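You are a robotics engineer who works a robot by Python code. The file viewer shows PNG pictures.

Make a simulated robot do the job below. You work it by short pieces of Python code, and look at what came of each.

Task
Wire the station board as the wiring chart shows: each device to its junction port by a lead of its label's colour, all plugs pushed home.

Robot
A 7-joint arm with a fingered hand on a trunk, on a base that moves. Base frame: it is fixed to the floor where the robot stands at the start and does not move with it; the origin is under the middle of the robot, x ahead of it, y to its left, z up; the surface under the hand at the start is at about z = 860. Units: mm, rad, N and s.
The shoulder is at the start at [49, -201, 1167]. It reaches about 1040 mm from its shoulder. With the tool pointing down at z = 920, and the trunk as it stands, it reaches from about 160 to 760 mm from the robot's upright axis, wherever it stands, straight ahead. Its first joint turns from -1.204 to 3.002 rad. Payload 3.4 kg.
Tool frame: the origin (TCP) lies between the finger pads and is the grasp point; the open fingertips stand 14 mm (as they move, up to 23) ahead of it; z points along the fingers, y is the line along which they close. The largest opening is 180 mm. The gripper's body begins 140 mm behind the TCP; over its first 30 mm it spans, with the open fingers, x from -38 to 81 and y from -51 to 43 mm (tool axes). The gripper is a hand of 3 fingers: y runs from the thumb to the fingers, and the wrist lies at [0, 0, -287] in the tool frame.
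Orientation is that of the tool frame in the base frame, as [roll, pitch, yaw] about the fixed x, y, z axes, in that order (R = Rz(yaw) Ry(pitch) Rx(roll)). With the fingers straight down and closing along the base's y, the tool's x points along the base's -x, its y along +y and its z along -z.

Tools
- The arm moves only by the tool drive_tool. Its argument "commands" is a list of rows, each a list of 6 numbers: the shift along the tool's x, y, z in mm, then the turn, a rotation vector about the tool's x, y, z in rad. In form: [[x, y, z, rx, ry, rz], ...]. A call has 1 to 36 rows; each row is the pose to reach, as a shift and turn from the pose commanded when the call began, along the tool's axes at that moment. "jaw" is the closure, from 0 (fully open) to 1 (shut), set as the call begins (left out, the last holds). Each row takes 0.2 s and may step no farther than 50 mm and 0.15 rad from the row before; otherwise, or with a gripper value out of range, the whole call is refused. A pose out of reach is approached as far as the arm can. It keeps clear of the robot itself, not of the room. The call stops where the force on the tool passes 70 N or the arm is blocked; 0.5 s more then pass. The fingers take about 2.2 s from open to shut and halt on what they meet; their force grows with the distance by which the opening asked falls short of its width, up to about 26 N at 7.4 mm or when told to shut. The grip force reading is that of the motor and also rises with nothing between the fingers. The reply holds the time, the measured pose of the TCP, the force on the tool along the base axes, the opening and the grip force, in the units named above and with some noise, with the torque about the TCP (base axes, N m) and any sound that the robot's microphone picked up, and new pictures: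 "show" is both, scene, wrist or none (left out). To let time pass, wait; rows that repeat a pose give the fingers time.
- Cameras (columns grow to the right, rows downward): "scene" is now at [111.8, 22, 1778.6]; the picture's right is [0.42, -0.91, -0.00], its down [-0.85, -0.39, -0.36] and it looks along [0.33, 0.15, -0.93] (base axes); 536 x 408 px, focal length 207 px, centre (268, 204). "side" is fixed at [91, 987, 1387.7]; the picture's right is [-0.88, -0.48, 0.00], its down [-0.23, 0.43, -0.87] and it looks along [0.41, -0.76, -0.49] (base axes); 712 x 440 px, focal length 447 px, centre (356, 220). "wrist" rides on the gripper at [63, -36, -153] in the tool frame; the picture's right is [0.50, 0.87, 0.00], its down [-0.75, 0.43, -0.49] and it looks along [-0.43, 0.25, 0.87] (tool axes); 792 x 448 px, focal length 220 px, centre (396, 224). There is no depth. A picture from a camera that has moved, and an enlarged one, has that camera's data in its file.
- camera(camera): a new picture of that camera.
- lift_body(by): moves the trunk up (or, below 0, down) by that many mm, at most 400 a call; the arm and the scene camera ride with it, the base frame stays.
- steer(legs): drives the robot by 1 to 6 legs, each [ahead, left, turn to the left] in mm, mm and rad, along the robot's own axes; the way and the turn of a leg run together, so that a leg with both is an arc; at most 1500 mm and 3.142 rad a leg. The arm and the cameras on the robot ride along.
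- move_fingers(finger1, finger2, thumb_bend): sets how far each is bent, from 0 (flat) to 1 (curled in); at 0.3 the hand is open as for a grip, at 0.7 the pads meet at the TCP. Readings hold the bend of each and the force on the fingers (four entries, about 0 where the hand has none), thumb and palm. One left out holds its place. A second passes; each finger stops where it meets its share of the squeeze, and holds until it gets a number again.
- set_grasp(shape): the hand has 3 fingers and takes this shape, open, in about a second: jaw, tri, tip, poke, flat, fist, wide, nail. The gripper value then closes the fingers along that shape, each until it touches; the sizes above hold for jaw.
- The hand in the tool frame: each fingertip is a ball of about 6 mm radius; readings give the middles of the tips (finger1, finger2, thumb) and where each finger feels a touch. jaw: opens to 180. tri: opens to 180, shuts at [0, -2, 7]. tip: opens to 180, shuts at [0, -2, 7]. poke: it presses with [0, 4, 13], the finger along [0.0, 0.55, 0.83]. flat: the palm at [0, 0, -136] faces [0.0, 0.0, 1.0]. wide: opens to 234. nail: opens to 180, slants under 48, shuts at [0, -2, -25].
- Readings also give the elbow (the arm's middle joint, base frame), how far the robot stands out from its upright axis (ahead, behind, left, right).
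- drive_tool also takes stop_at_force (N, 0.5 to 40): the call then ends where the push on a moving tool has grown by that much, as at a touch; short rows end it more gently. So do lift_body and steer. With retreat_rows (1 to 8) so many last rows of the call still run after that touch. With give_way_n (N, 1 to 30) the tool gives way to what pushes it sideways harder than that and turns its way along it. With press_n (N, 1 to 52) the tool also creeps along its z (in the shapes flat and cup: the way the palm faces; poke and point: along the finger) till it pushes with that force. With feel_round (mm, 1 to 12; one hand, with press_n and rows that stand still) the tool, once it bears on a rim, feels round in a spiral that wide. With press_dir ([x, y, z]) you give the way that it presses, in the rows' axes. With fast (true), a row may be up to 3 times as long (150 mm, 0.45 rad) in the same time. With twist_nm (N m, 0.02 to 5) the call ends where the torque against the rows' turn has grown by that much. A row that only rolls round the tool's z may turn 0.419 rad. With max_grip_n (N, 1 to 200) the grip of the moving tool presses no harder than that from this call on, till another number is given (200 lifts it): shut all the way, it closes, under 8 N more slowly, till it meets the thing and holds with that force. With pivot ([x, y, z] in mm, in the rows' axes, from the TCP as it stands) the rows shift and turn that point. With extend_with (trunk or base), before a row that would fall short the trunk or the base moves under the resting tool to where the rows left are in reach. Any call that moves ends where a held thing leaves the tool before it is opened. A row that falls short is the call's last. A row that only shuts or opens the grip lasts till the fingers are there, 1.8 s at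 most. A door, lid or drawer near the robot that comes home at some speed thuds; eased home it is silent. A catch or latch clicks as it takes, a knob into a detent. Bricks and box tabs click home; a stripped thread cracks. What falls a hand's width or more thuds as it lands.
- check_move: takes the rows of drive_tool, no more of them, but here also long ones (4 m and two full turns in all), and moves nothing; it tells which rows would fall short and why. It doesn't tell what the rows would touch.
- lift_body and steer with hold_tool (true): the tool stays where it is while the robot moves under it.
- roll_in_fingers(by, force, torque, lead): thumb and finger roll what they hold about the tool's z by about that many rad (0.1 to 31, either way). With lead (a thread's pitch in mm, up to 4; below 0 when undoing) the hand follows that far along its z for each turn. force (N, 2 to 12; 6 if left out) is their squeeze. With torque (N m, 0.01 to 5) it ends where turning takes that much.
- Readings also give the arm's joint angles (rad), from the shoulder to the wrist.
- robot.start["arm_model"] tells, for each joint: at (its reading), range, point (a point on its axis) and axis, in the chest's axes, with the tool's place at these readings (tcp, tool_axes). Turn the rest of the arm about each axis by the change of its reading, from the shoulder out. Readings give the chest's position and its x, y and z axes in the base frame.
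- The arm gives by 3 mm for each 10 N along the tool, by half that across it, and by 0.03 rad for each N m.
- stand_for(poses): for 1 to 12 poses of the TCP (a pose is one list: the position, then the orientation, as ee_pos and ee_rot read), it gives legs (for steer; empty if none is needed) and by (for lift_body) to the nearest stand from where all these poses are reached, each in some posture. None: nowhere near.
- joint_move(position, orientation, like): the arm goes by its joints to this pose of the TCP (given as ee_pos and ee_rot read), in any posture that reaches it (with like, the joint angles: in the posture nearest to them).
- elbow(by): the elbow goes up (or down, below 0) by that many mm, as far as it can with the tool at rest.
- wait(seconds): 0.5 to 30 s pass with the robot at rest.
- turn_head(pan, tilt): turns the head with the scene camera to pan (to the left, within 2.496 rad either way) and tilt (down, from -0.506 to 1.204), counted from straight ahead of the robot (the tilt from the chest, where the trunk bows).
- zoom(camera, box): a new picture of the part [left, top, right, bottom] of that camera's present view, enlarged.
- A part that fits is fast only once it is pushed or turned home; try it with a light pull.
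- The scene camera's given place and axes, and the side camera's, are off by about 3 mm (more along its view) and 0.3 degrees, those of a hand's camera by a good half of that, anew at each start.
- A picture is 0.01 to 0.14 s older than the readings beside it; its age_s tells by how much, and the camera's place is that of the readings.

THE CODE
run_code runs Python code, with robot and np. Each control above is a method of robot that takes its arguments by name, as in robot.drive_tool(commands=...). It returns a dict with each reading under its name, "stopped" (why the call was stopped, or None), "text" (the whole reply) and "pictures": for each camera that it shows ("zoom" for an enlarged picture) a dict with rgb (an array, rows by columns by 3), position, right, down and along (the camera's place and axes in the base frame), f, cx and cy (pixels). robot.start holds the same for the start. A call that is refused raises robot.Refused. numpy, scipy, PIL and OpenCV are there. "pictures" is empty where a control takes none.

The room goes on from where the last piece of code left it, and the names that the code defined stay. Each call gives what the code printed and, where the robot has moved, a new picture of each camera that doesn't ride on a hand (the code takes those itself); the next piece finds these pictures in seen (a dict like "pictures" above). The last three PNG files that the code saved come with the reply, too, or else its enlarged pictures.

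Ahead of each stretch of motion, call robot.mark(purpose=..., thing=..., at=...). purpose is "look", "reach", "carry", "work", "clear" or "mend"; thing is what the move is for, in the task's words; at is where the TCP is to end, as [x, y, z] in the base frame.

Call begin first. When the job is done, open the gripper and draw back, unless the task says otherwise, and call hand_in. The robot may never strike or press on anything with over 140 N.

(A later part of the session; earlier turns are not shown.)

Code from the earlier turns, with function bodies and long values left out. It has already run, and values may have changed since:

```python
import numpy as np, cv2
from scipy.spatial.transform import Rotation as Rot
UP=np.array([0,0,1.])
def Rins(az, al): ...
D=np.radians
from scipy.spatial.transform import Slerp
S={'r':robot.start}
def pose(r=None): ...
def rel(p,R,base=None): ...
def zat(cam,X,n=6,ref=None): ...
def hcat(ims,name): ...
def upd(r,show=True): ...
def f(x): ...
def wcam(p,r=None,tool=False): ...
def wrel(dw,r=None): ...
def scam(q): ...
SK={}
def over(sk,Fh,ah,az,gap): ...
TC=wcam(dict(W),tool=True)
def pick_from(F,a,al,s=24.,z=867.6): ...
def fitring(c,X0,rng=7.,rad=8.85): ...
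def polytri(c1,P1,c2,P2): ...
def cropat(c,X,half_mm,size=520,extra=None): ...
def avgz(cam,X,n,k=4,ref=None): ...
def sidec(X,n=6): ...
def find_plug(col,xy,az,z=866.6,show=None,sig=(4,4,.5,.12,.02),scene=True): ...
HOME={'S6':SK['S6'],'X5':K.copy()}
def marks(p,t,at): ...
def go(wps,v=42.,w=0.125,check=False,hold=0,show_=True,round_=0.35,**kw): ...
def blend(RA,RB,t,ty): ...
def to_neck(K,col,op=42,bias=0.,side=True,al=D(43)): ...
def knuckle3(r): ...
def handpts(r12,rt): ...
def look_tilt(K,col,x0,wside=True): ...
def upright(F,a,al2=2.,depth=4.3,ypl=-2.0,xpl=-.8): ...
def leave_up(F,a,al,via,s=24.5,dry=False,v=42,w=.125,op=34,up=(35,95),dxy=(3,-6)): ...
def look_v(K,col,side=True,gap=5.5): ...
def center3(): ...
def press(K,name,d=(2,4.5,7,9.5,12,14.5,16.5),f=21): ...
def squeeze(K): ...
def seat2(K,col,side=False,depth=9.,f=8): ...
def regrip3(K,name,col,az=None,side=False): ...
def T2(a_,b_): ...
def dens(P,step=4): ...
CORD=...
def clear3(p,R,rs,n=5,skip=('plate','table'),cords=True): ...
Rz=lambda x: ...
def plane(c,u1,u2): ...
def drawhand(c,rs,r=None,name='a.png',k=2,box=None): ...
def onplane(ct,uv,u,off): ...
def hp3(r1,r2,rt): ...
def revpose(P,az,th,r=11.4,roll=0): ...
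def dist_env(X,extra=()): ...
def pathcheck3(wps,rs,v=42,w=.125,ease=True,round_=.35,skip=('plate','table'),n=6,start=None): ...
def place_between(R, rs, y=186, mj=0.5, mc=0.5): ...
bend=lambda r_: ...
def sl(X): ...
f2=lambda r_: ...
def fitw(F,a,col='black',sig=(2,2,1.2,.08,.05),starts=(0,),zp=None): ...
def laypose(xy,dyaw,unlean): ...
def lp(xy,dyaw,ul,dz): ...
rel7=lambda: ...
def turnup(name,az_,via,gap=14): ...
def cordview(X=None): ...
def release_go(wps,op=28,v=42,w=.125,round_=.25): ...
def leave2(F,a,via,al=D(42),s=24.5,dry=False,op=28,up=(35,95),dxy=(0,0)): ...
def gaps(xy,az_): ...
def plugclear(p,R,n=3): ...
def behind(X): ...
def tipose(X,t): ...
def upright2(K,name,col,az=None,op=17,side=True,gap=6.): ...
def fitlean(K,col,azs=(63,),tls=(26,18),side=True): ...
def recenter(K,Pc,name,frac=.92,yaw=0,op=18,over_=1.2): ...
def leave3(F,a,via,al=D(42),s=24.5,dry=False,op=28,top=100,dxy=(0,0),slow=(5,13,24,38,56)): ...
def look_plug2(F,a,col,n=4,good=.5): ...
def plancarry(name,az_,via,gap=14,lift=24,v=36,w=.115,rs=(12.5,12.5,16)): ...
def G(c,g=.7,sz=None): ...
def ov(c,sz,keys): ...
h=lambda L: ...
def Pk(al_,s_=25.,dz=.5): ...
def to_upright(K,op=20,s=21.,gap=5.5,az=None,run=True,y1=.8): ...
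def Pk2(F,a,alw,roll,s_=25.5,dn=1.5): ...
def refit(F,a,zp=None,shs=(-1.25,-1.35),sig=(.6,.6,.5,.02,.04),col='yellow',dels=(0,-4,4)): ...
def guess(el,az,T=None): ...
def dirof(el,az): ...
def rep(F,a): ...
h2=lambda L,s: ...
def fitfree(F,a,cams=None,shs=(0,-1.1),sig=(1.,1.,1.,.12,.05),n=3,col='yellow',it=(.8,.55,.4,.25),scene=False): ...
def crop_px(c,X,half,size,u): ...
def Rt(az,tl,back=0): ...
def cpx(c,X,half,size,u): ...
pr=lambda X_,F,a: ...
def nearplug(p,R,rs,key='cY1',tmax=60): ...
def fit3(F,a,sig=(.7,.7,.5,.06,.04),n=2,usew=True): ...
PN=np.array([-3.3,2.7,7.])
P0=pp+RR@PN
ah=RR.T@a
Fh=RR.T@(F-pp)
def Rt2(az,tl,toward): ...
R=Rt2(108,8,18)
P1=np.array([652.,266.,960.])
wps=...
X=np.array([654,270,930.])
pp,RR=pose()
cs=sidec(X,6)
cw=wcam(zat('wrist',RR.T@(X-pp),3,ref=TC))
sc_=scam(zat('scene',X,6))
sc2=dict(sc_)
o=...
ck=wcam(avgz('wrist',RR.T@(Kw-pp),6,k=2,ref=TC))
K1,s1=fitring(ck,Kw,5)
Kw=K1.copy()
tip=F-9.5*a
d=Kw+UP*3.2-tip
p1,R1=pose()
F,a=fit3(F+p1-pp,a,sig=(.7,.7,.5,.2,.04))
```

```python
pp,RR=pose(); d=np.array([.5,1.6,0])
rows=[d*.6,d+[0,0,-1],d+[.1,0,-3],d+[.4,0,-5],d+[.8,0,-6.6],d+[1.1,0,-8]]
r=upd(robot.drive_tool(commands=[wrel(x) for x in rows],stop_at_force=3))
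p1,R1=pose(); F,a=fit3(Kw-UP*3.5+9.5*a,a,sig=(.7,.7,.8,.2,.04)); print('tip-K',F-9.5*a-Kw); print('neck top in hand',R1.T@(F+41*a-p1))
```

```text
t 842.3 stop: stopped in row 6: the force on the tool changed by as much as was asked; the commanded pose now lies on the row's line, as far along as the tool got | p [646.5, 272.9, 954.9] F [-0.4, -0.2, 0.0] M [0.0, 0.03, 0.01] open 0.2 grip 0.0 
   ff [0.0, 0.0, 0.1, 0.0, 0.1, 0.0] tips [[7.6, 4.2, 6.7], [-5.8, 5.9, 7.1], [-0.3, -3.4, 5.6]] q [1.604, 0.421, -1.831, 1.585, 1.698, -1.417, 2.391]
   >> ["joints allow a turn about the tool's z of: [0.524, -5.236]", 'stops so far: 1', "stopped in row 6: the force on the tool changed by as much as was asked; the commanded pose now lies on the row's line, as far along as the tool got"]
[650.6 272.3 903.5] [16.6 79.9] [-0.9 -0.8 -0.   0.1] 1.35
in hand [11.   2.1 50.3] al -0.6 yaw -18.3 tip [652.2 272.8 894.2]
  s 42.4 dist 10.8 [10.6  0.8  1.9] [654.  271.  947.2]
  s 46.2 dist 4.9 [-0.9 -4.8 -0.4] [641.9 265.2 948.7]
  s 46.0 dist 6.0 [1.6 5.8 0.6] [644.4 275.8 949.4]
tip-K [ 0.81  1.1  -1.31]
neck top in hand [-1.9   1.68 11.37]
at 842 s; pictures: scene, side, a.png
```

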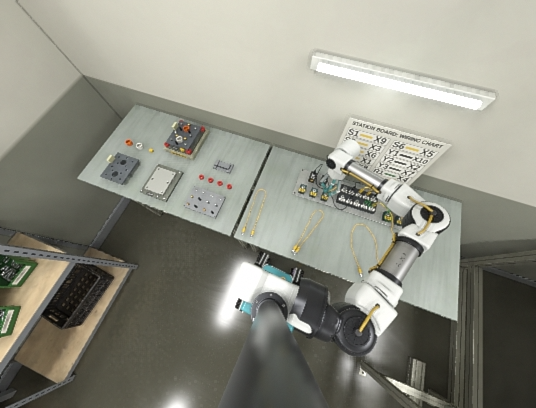

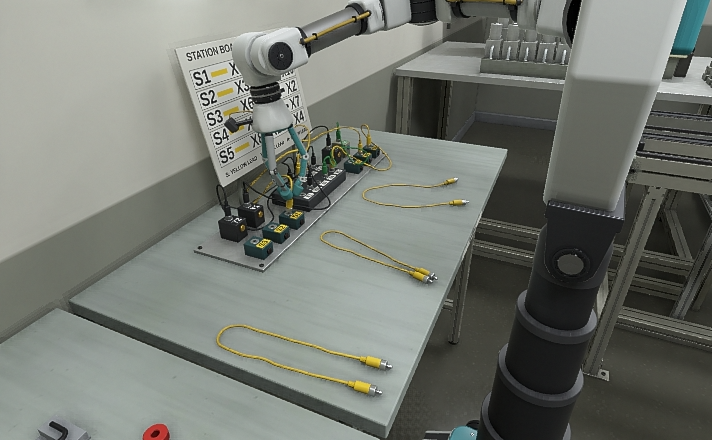

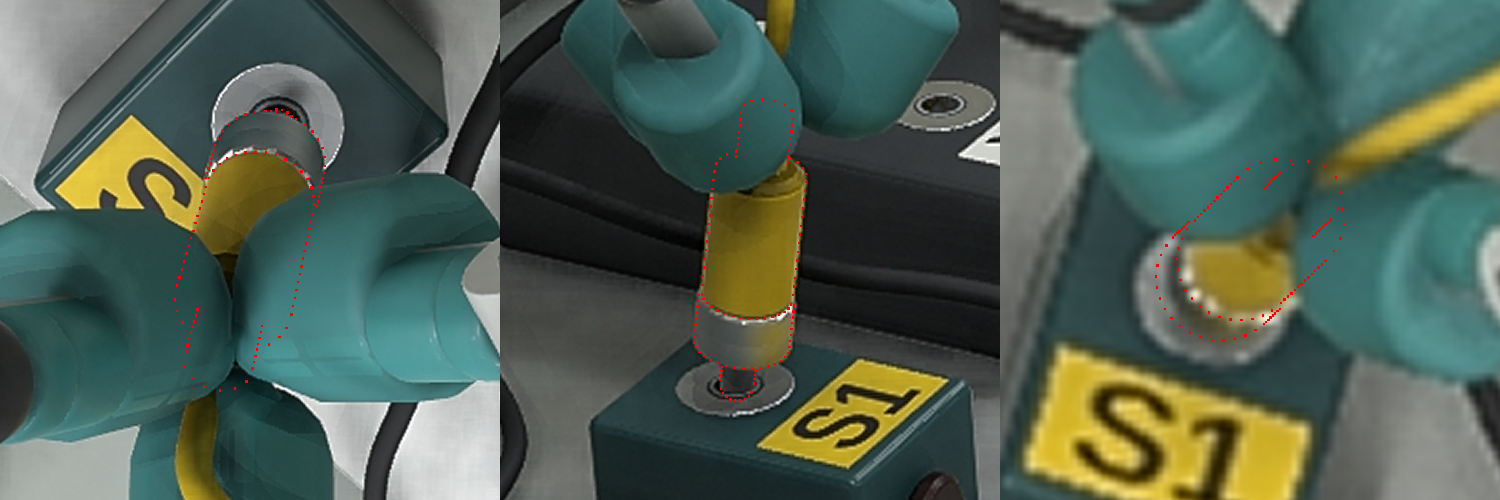

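```python
pp,RR=pose(); NT=RR.T@(F+41*a-pp); N0=F+41*a; Kc=np.array([652.,272.3,895.5]); N1=Kc+np.array([2.5,-.5,46.0]); R=Rins(D(108),0); sl_=Slerp([0,1],Rot.from_matrix([RR,R])); print(N0,N1)
pl=[]
for k in (.12,.3,.5,.7,.88,1):
    Q=sl_([k]).as_matrix()[0]; N=N0+(N1-N0)*k; N[2]=N0[2]+(N1[2]-N0[2])*min(1,k*1.3); pl.append((N-Q@NT,Q))
r=upd(robot.drive_tool(commands=[[float(x) for x in rel(*q)] for q in pl+[pl[-1]]]))
p1,R1=pose(); a0=(N1-Kc+UP*4)/np.linalg.norm(N1-Kc+UP*4); F,a=fit3(Kc-UP*3.8+9.5*a0,a0,sig=(.6,.6,.8,.5,.04),n=3); print('tip-K',F-9.5*a-Kw); print('neck top in hand',R1.T@(F+41*a-p1),center3())
```

```text
[643.68 270.26 943.9 ] [654.5 271.8 941.5]
t 843.9 stop: None | p [654.7, 273.6, 956.4] F [-0.2, 0.1, 4.6] M [0.05, 0.03, -0.05] open 0.2 grip 1.5 
   ff [0.0, 1.2, 0.0, 0.0, 1.5, 0.0] tips [[7.6, 4.2, 6.7], [-6.1, 5.8, 7.7], [0.3, -4.4, 7.2]] q [1.609, 0.49, -1.848, 1.723, 1.555, -1.312, 2.489]
   >> ['touch: [-, [-3.8, 2.5, 10.1], [-0.1, -1.4, 9.1]]', "joints allow a turn about the tool's z of: [0.524, -5.411]", 'stops so far: 1']
[654.1 272.5 901.8] [121.8  93.3] [ 0.2 -1.4  0.2  0.2] 1.26
in hand [-0.8  0.8 54.6] al -3.2 yaw -0.9 tip [654.4 272.  892.4]
  s 47.5 dist 11.0 [10.6 -2.9  0.5] [663.2 271.9 949.7]
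  s 46.6 dist 8.8 [-2.  -8.6  0.4] [650.7 266.2 948.7]
  s 47.6 dist 3.2 [ 1.   3.  -0.1] [653.6 277.9 949.2]
tip-K [ 3.    0.31 -3.14]
neck top in hand [-1.45 -1.46 13.63] (array([0.5 , 2.83]), np.float64(7.233949377130217))
at 844 s; pictures: scene, side, a.png
```

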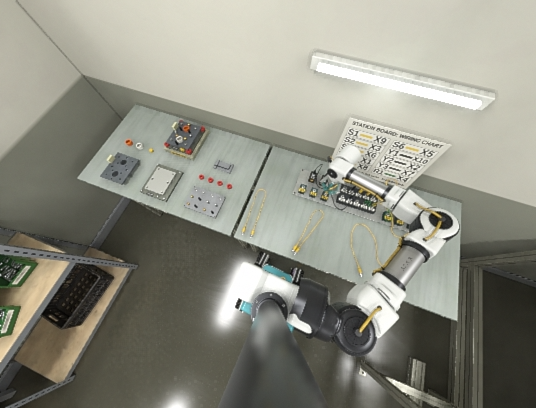

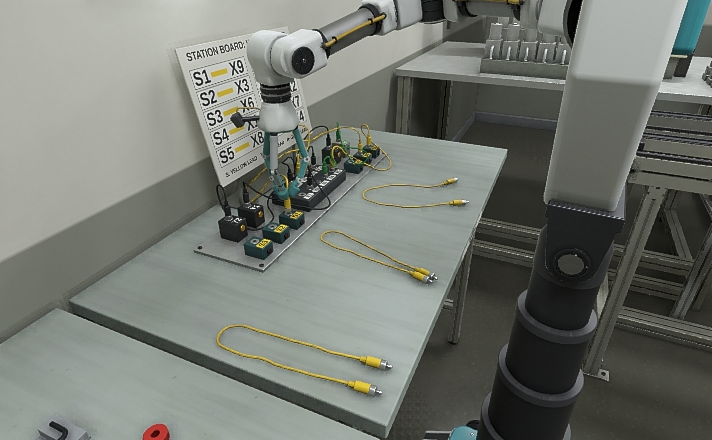

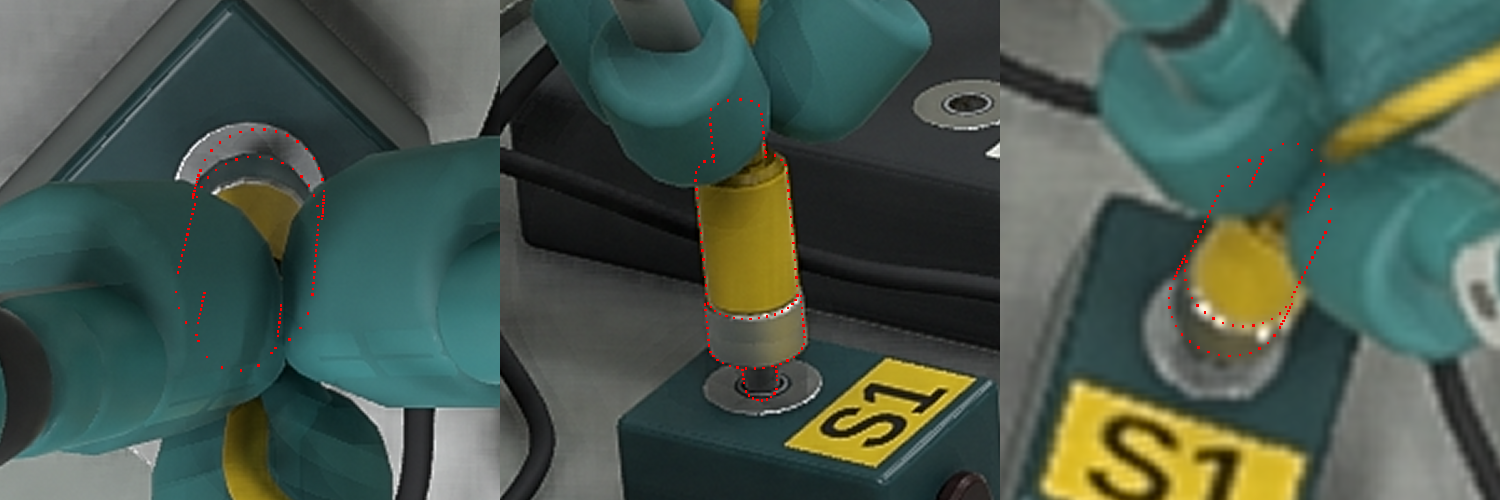

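```python
print(S['r']['bend'])
r=upd(robot.move_fingers(finger2=bend(1.5),thumb_bend=bend(1.))); print(r['bend'])
X=F+30*a; pp,RR=pose(); cs=sidec(X,6); cw=wcam(zat('wrist',RR.T@(X-pp),4,ref=TC)); sc_=scam(zat('scene',X,6))
hcat([cropat(cw,X,40,600),cropat(cs,X,40,600),cropat(sc_,X,40,600)],'b.png')
```

```text
[0.69, 0.7, 0.71]
t 844.7 stop: None | p [654.5, 273.4, 955.0] F [0.4, -0.1, 4.2] M [0.01, 0.03, 0.01] open 0.2 grip 1.7 
   ff [0.1, 1.7, 0.0, 0.0, 1.2, 0.0] tips [[7.6, 4.2, 6.7], [-6.0, 4.9, 5.7], [-0.4, -4.2, 5.6]] q [1.607, 0.49, -1.85, 1.724, 1.553, -1.311, 2.491]
   >> ['mean force: [-0.01, -0.33, 3.72]', 'touch: [-, [-5.1, 2.8, 11.1], [-0.2, -1.0, 9.1]]', 'stops so far: 1']
[0.69, 0.7, 0.72]
at 845 s; pictures: scene, side, b.png
```

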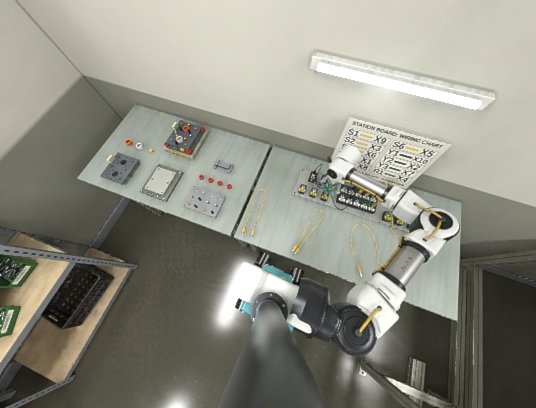

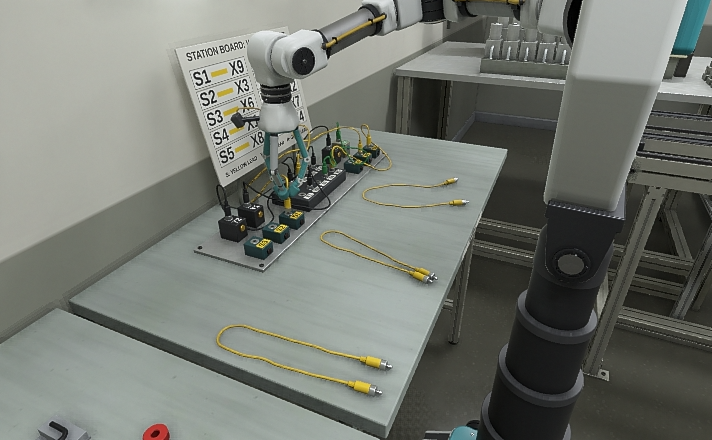

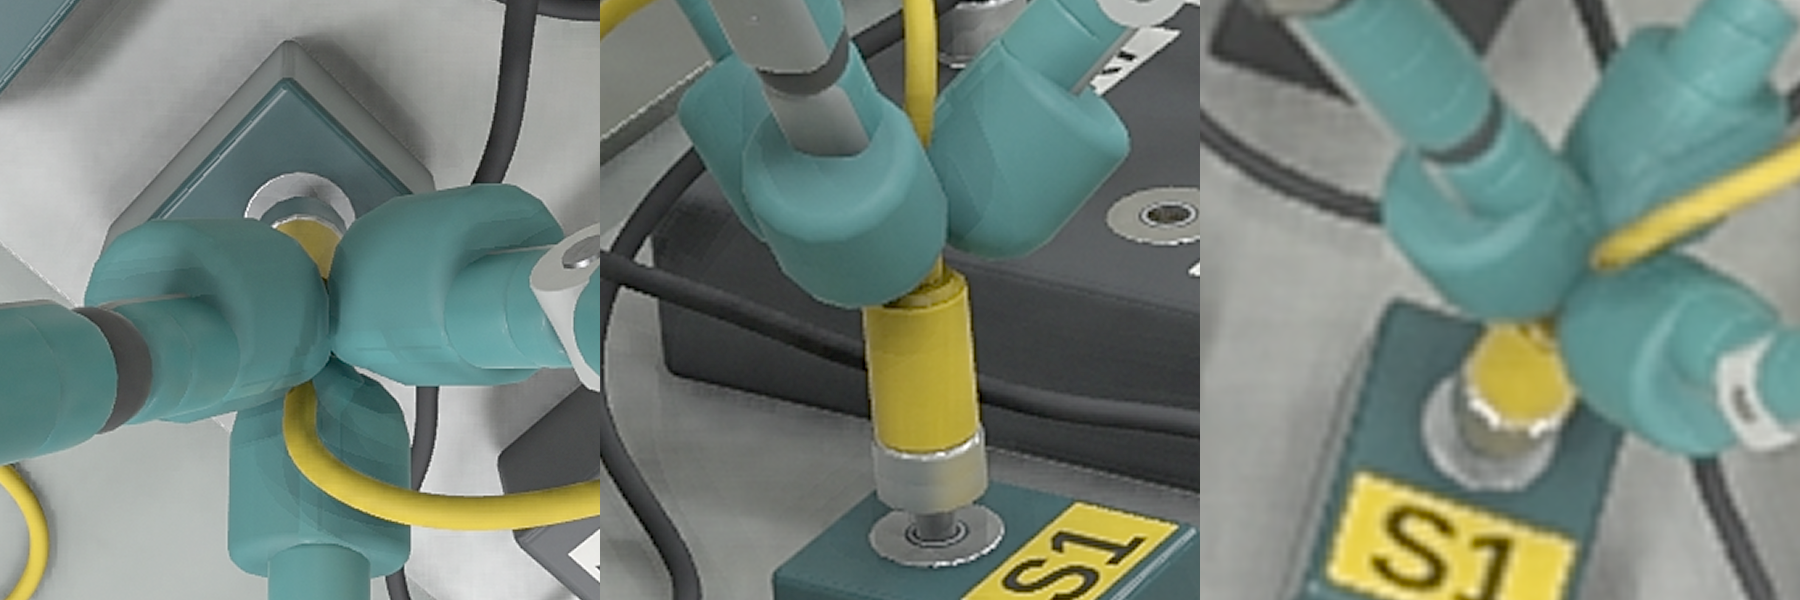

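```python
pp,RR=pose(); marks('work','press plug home in S1',pp-UP*14)
r=upd(robot.drive_tool(commands=[wrel([.15*k,0,-k]) for k in (1.5,3,4.5,6)],stop_at_force=8)); print('snap' in r['text'])
pp,RR=pose(); cs=sidec(X,6); cw=wcam(zat('wrist',RR.T@(X-pp),4,ref=TC)); sc_=scam(zat('scene',X,6))
hcat([cropat(cw,X,40,600),cropat(cs,X,40,600),cropat(sc_,X,40,600)],'b.png')
```

```text
t 845.7 stop: None | p [656.8, 275.1, 952.8] F [0.4, 0.0, 7.5] M [-0.03, 0.06, 0.03] open 0.2 grip 3.0 
   ff [0.0, 3.2, 0.1, 0.0, 2.3, 0.0] tips [[7.6, 4.2, 6.7], [-6.0, 4.9, 5.7], [-0.4, -4.2, 5.6]] q [1.604, 0.487, -1.85, 1.717, 1.548, -1.309, 2.489]
   >> ['touch: [-, [-4.9, 2.4, 9.6], [0.0, -1.3, 8.9]]', "joints allow a turn about the tool's z of: [0.524, -5.411]", 'stops so far: 1']
False
at 846 s; pictures: scene, side, b.png
```

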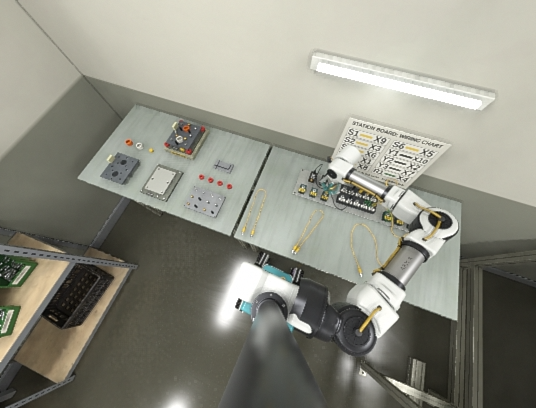

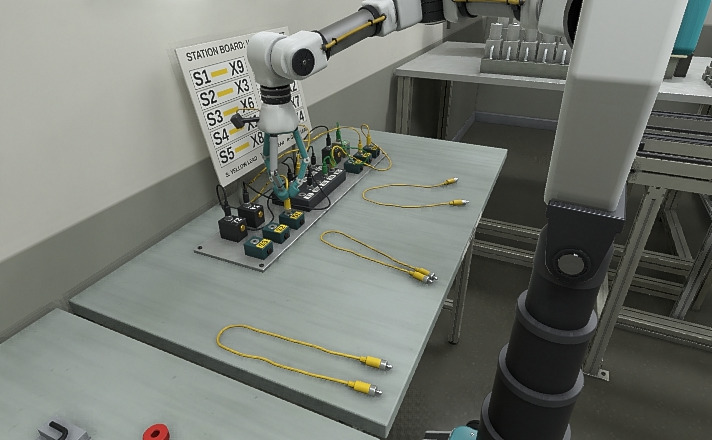

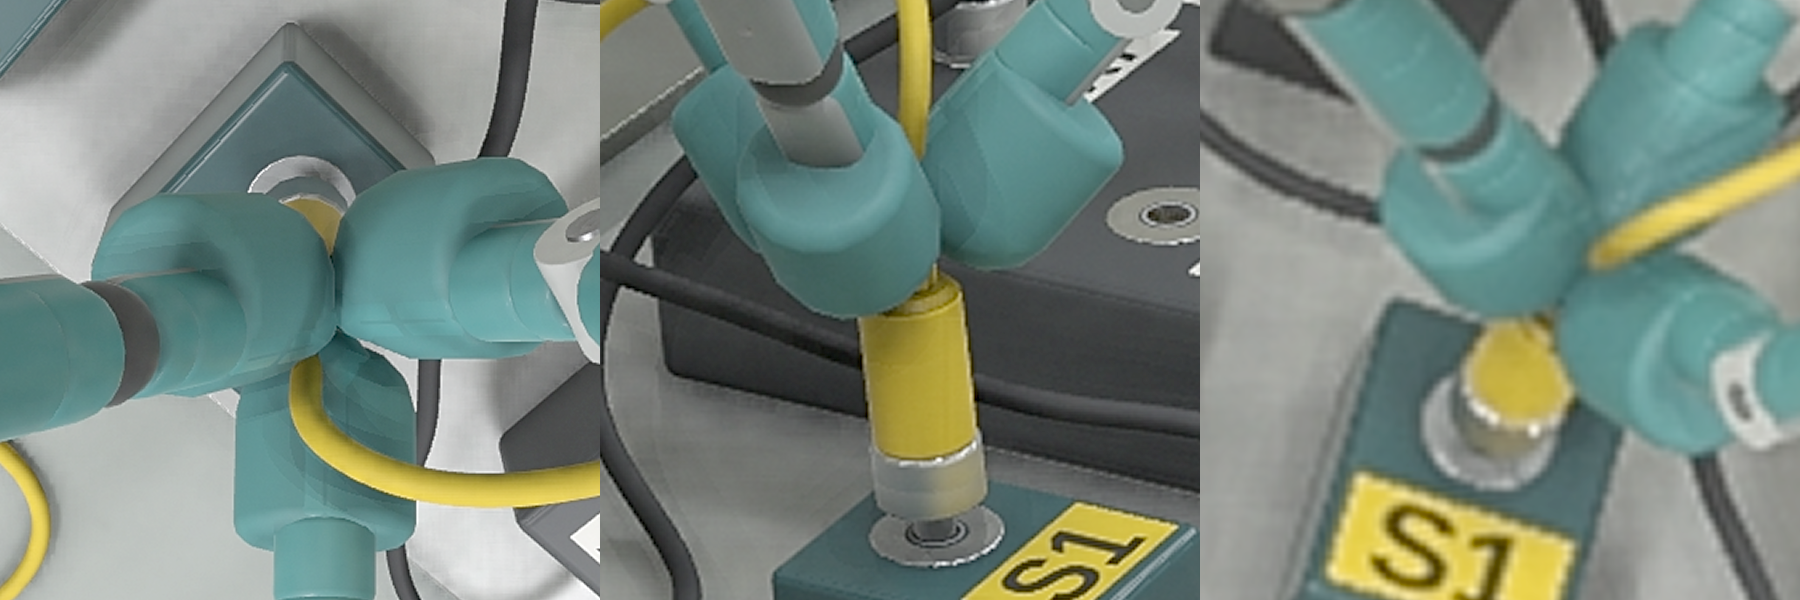

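```python
r=upd(robot.drive_tool(commands=[wrel([-1.2*min(1,k/4),-1.6*min(1,k/4),-k]) for k in (2,4,6,8,10,12,14)],stop_at_force=13)); print('snap' in r['text'])
pp,RR=pose(); cs=sidec(X,6); cw=wcam(zat('wrist',RR.T@(X-pp),4,ref=TC)); sc_=scam(zat('scene',X,6))
hcat([cropat(cw,X,40,600),cropat(cs,X,40,600),cropat(sc_,X,40,600)],'b.png')
```

```text
t 848.0 stop: stopped in row 7: the force on the tool changed by as much as was asked; the commanded pose now lies on the row's line, as far along as the tool got | p [656.0, 274.2, 947.6] F [0.0, 1.7, 7.3] M [0.01, 0.02, -0.04] open 0.2 grip 4.3 
   ff [0.0, 3.1, 0.1, 0.0, 5.5, 0.0] tips [[7.8, 4.0, 7.9], [-7.3, 3.8, 5.3], [0.6, -4.8, 7.5]] q [1.59, 0.492, -1.848, 1.721, 1.532, -1.3, 2.491]
   >> ['touch: [-, [-4.2, 2.3, 9.1], [-1.4, -3.0, 9.0]]', "joints allow a turn about the tool's z of: [0.524, -5.411]", 'heard: snap', 'stops so far: 1', "stopped in row 7: the force on the tool changed by as much as was asked; the commanded pose now lies on the row's line, as far along as the tool got"]
True
at 848 s; pictures: scene, side, b.png
```

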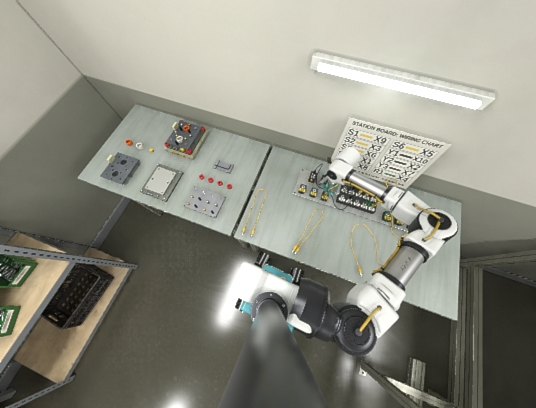

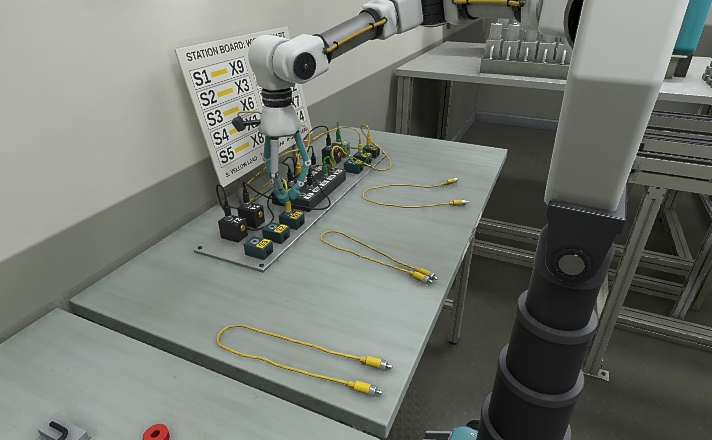

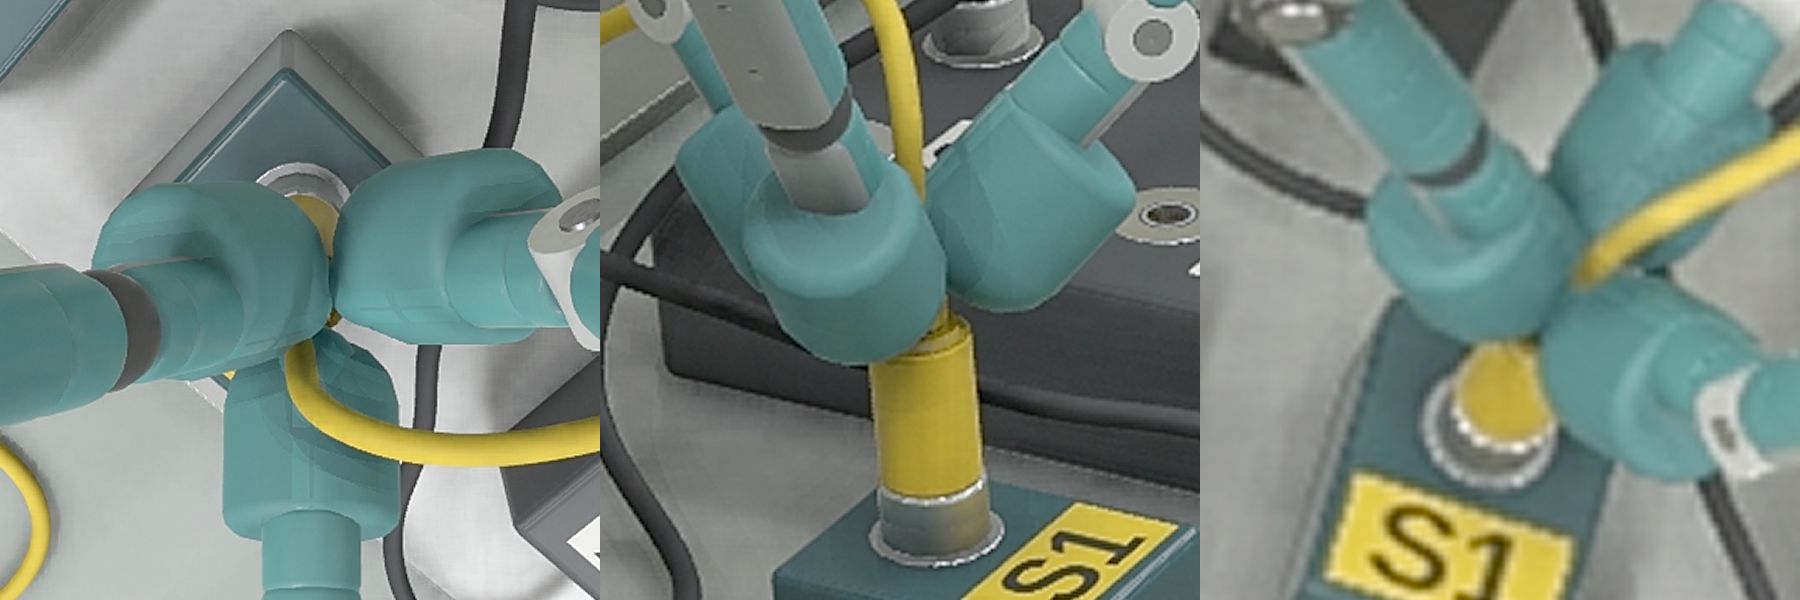

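```python
HOME['S1']=np.array([653.,271.8,895.5]); SHS=np.array([0.,-1.5])
sh=[]; FA,aA=find_plug('yellow',(311,300),172,show=sh); FB,aB=find_plug('yellow',(316,318),172,show=sh); hcat(sh,'c.png')
cwf=wcam(robot.camera(camera='wrist')['pictures']['wrist']); csf=sidec(np.array([720,210,930.]),4)
G(cwf,sz=2).save('a.png'); G(csf,sz=2).save('b.png')
```

```text
yellow mid [310.6 317.7 865.5] az 168.0 el -1.7 sc 1.16 [6.  2.5]
yellow mid [310.5 317.6 865.5] az 165.7 el -2.0 sc 1.09 [5.1 1.6]
at 848 s; pictures: c.png, a.png, b.png
```

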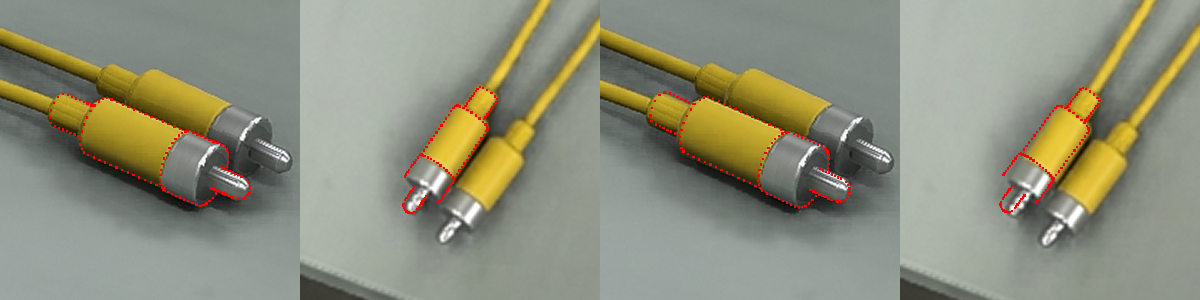

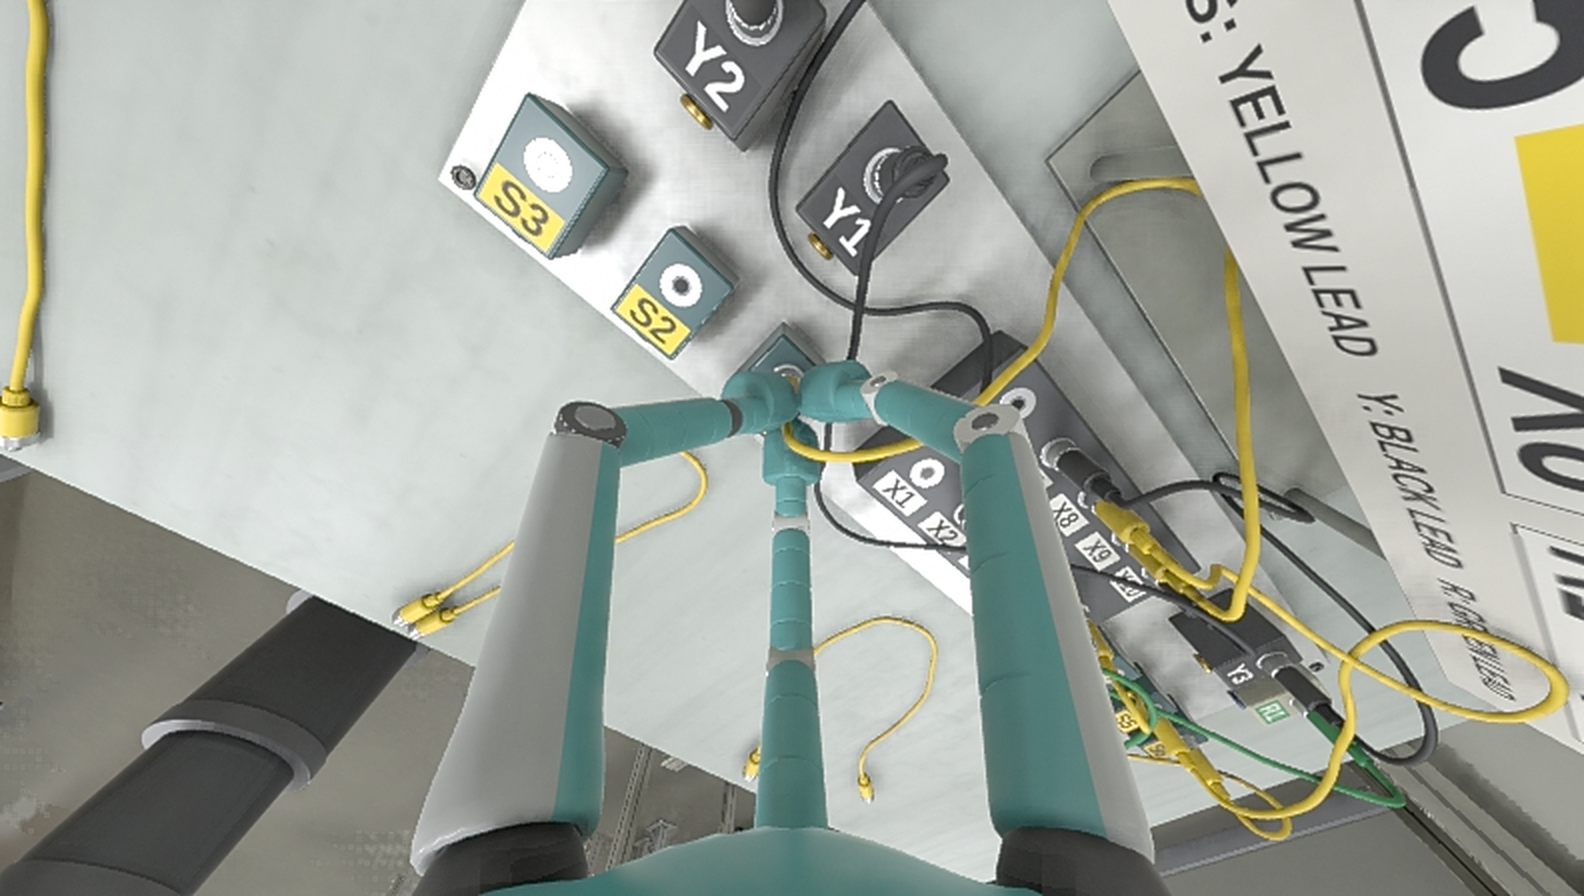

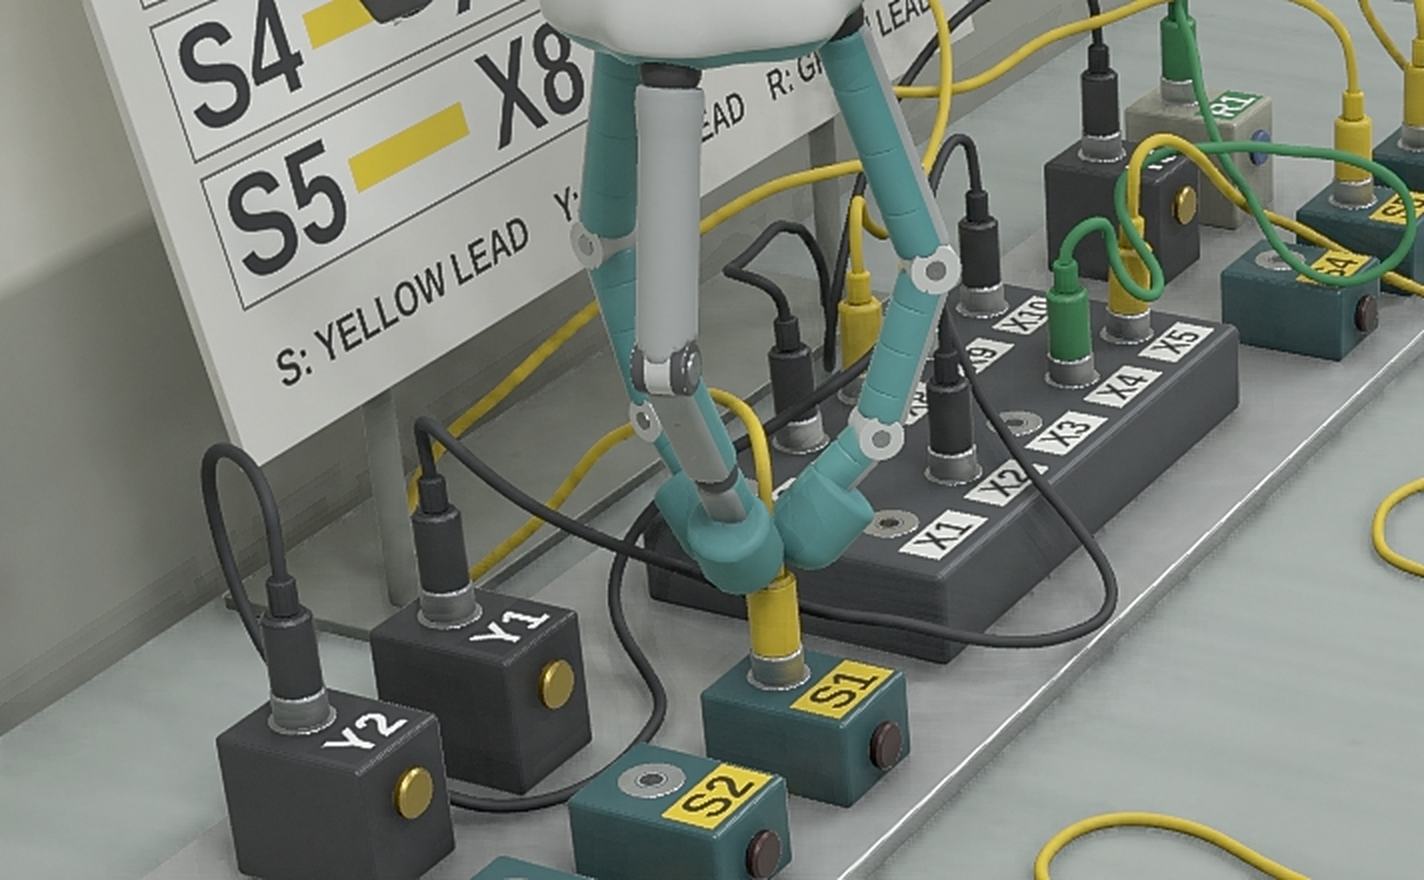

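```python
o=polytri(cwf,h2([(788,428),(800,448),(830,456),(870,456),(915,447),(985,400),(1020,362),(1045,330),(1058,270),(1085,205),(1130,186),(1185,184)],2),csf,h2([(766,500),(762,440),(748,408),(720,395),(680,402),(630,430),(590,460),(555,505),(520,545),(475,578),(440,575)],2))
sh=[]; FB,aB=find_plug('yellow',(305.5,300),165,show=sh,sig=(1.2,1.2,.5,.06,.02),scene=False); hcat(sh,'c.png')
print(FA,aA,FB,aB)
```

```text
(394.0, 214.0) [[664.9, 286.3, 983.7, 0.1]]
(400.0, 224.0) [[655.1, 269.1, 961.2, -0.1], [662.5, 278.3, 982.3, 0.0]]
(415.0, 228.0) [[662.4, 261.6, 965.9, -0.0], [665.2, 266.2, 974.9, 0.0]]
(435.0, 228.0) [[672.5, 251.4, 964.4, -0.0], [672.9, 252.5, 966.4, 0.1]]
(457.5, 223.5) [[684.2, 232.9, 947.4, -0.0], [686.0, 241.5, 961.0, 0.0]]
(492.5, 200.0) [[714.9, 233.7, 950.0, 0.0]]
(510.0, 181.0) [[733.8, 230.5, 937.2, 0.1]]
(522.5, 165.0) [[749.9, 228.1, 924.6, 0.2]]
(529.0, 135.0) [[773.0, 232.6, 897.3, 0.1]]
(542.5, 102.5) [[801.7, 239.6, 875.4, 0.0]]
(565.0, 93.0) [[824.6, 229.2, 865.7, 3.8]]
(592.5, 92.0) [[854.7, 203.9, 847.2, 8.1]]
yellow mid [307.6 305.8 865.8] az 155.2 el -1.8 sc 0.33 [ 0.3 -0.2]
[294.96 321.02 866.01] [ 0.98 -0.21 -0.03] [293.04 312.46 866.34] [ 0.91 -0.42 -0.03]
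at 848 s; pictures: c.png
```

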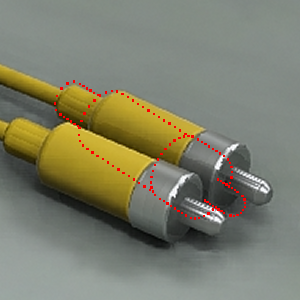

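```python
CORD['cS1']=np.array([[653,272,937],[653,271,952],[656,268,962],[663,261,966],[673,252,965],[690,241,960],[715,233.7,950],[734,230.5,937],[750,228,925],[773,232,897],[802,239,875]],float)
CORD['cX9']=np.array([[740,69,941],[742,72,962],[755,85,968],[790,130,945],[830,170,910],[850,200,880]],float)
sh=[]; FB,aB=find_plug('yellow',(302,298.5),167,show=sh,sig=(.8,.8,.3,.03,.02),scene=False)
c=sidec(np.array([305,305,866.])); c2=scam(zat('scene',np.array([305,305,866.]),6))
print(FB,aB)
hcat(sh+[cropat(c2,np.array([305,302,866.]),40,400)],'c.png')
SK['X6']=np.array([731.5,187.7,898.8])
ah_=np.array([0,np.sin(D(41)),-np.cos(D(41))]); Fh_=np.array([0,6.2,8.8])-24.5*ah_
def tryaz(name,azs,rs=(12.5,12.5,16),n=4):
    for az_ in azs:
        p,R=over(SK[name],Fh_,ah_,D(az_),-4); pu=SK[name]+UP*34.5; Ru=Rins(D(az_),0)
        t=robot.check_move(commands=[[float(x) for x in rel(p,R)]])['text'][:5]
        print(az_,t,'seat',clear3(p,R,rs,n,skip=('plate','table','J',name)),'\n      up',clear3(pu,Ru,(14.8,)*3,3,skip=('plate','table','J',name)))
tryaz('X6',(95,110,125,140,155,170,243))
```

```text
yellow mid [305.  303.5 866. ] az 165.9 el -0.7 sc 0.48 [-2. -1.]
[289.53 307.34 866.16] [ 0.97 -0.24 -0.01]
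95 every seat [(-4.9, 'cX2@100', 'th_0'), (-3.8, 'cY1@36', 'th_16'), (4.6, 'cS1@124', 'th_4'), (6.8, 'chart', 'cam')] 
      up [(0.6, 'cX2@92', 'th_0'), (8.6, 'cS1@112', 'th_4'), (9.0, 'cX7@32', 'f1_4')]
110 every seat [(-4.2, 'cX2@96', 'th_0'), (-0.8, 'cY1@72', 'th_12'), (10.8, 'cS1@108', 'th_5'), (26.1, 'Y1', 'th_12')] 
      up [(-1.7, 'cX2@92', 'th_0'), (8.3, 'cS1@100', 'th_5'), (14.4, 'plugX7', 'f2_2')]
125 every seat [(-1.6, 'cX2@92', 'th_0'), (4.6, 'cS1@32', 'th_16'), (8.9, 'plugS1', 'th_13'), (13.8, 'cY1@96', 'th_10')] 
      up [(-3.8, 'cX2@88', 'th_0'), (7.5, 'plugX7', 'f2_3'), (10.8, 'cX7@0', 'f2_3')]
140 every seat [(1.3, 'cX2@88', 'th_0'), (2.2, 'cS1@28', 'th_16'), (7.7, 'plugS1', 'th_13'), (19.9, 'plugX7', 'f2_1')] 
      up [(-4.0, 'cX2@84', 'th_0'), (1.2, 'plugX7', 'f2_3'), (2.1, 'cX7@4', 'f2_4')]
155 every seat [(4.1, 'cX2@88', 'th_0'), (12.0, 'cS1@116', 'f1_4'), (15.3, 'plugX7', 'f2_2'), (18.4, 'cX7@8', 'f2_3')] 
      up [(-6.7, 'cX7@8', 'f2_4'), (-5.4, 'cX2@76', 'th_1'), (-1.2, 'plugX7', 'f2_3')]
170 every seat [(5.7, 'cX2@92', 'f1_0'), (9.3, 'cS1@112', 'f1_4'), (10.8, 'plugX7', 'f2_2'), (11.8, 'cX7@8', 'f2_3')] 
      up [(-6.3, 'cX7@16', 'f2_4'), (-3.9, 'cX2@68', 'th_2'), (2.3, 'plugX7', 'f2_3')]
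243 every seat [(-0.9, 'cX2@72', 'f1_1'), (2.3, 'cX10@124', 'th_9'), (2.7, 'cX7@28', 'f2_4'), (6.9, 'plugX7', 'th_2')] 
      up [(-3.7, 'cX2@88', 'f1_0'), (3.8, 'cS1@96', 'f1_5'), (10.5, 'plugX7', 'th_2')]
at 848 s; pictures: scene, side, c.png
```

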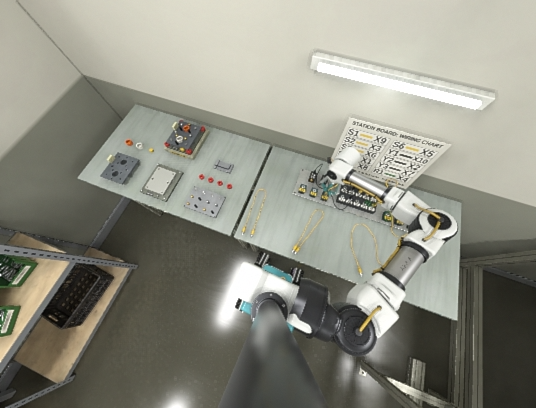

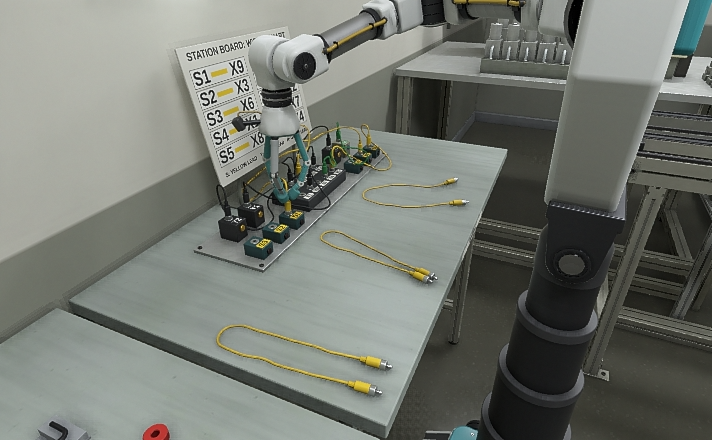

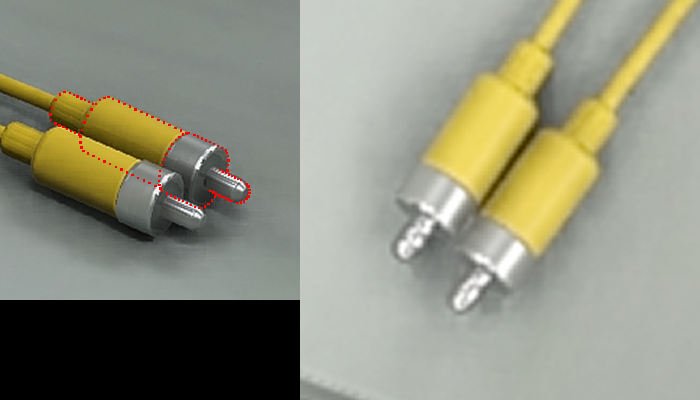

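```python
F,a=FB+np.array([0,0,.4]),aB*[1,1,0]/np.linalg.norm(aB[:2])
via=[(590,290,1045,.25,.35),(450,295,985,.65,.75)]
pl=leave3(F,a,via,dry=True,op=40,top=85)
pp,RR=pose(); print([clear3(pp+UP*z_,RR,(26.3,)*3,2,skip=('plate','table','S1','plugS1')) for z_ in (0,10,20,35)])
```

```text
15 rows; [(10.6, 'cS1@44', 'f1_0', 0.02), (16.6, 'plugS1', 'f2_0', 0.0), (20.0, 'cY1@80', 'f1_0', 0.0), (45.5, 'Y1', 'f1_0', 0.0), (49.0, 'cX10@292', 'f2_0', 0.0), (49.8, 'S1', 'f2_0', 0.0)] every row is in reach
[[(12.6, 'cY1@88', 'f1_0'), (14.2, 'cS1@4', 'f2_0')], [(13.5, 'cS1@56', 'f1_1'), (19.8, 'cY1@80', 'f1_0')], [(10.7, 'cS1@44', 'f1_0'), (27.1, 'cY1@76', 'f1_0')], [(12.9, 'cS1@44', 'f1_0'), (37.8, 'cY1@64', 'f1_0')]]
at 848 s; pictures: scene, side
```

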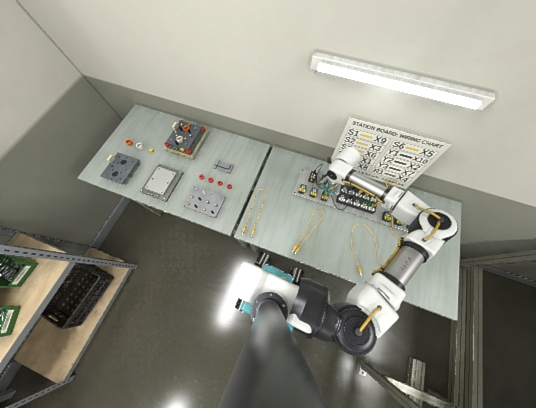

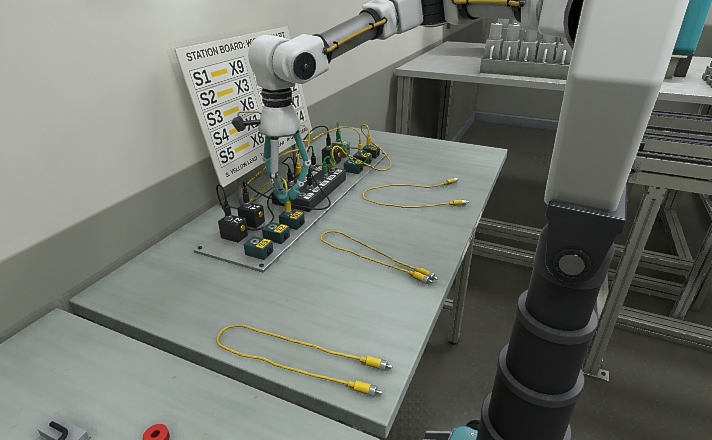

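```python
p,R=pick_from(F,a,D(42),s=24.5,z=867.3); marks('reach','plug of the yellow lead for S3-X6',p)
r=leave3(F,a,via,op=40,top=85)
pp,RR=pose(); c=wcam(zat('wrist',RR.T@(F+16*a-pp),4,ref=TC)); G(c,sz=1.5).save('a.png')
csf=sidec(np.array([700,210,925.]),5); G(csf,sz=2).save('b.png'); scf=scam(zat('scene',np.array([700,200,925.]),6)); G(scf,sz=2).save('c.png')
```

```text
t 853.4 stop: None | p [324.3, 303.7, 901.6] F [-0.5, 0.0, -1.2] M [0.02, 0.0, 0.01] open 39.7 grip 0.0 
   ff [0.0, 0.0, 0.1, 0.0, 0.1, 0.0] tips [[22.8, 12.8, 7.8], [-22.9, 14.7, 8.4], [0.3, -26.1, 7.0]] q [1.257, 0.641, -1.719, 1.979, 2.051, -1.388, 1.471]
   >> ["joints allow a turn about the tool's z of: [2.094, -4.538]", 'stops so far: 1']
at 853 s; pictures: scene, side, a.png, b.png, c.png
```

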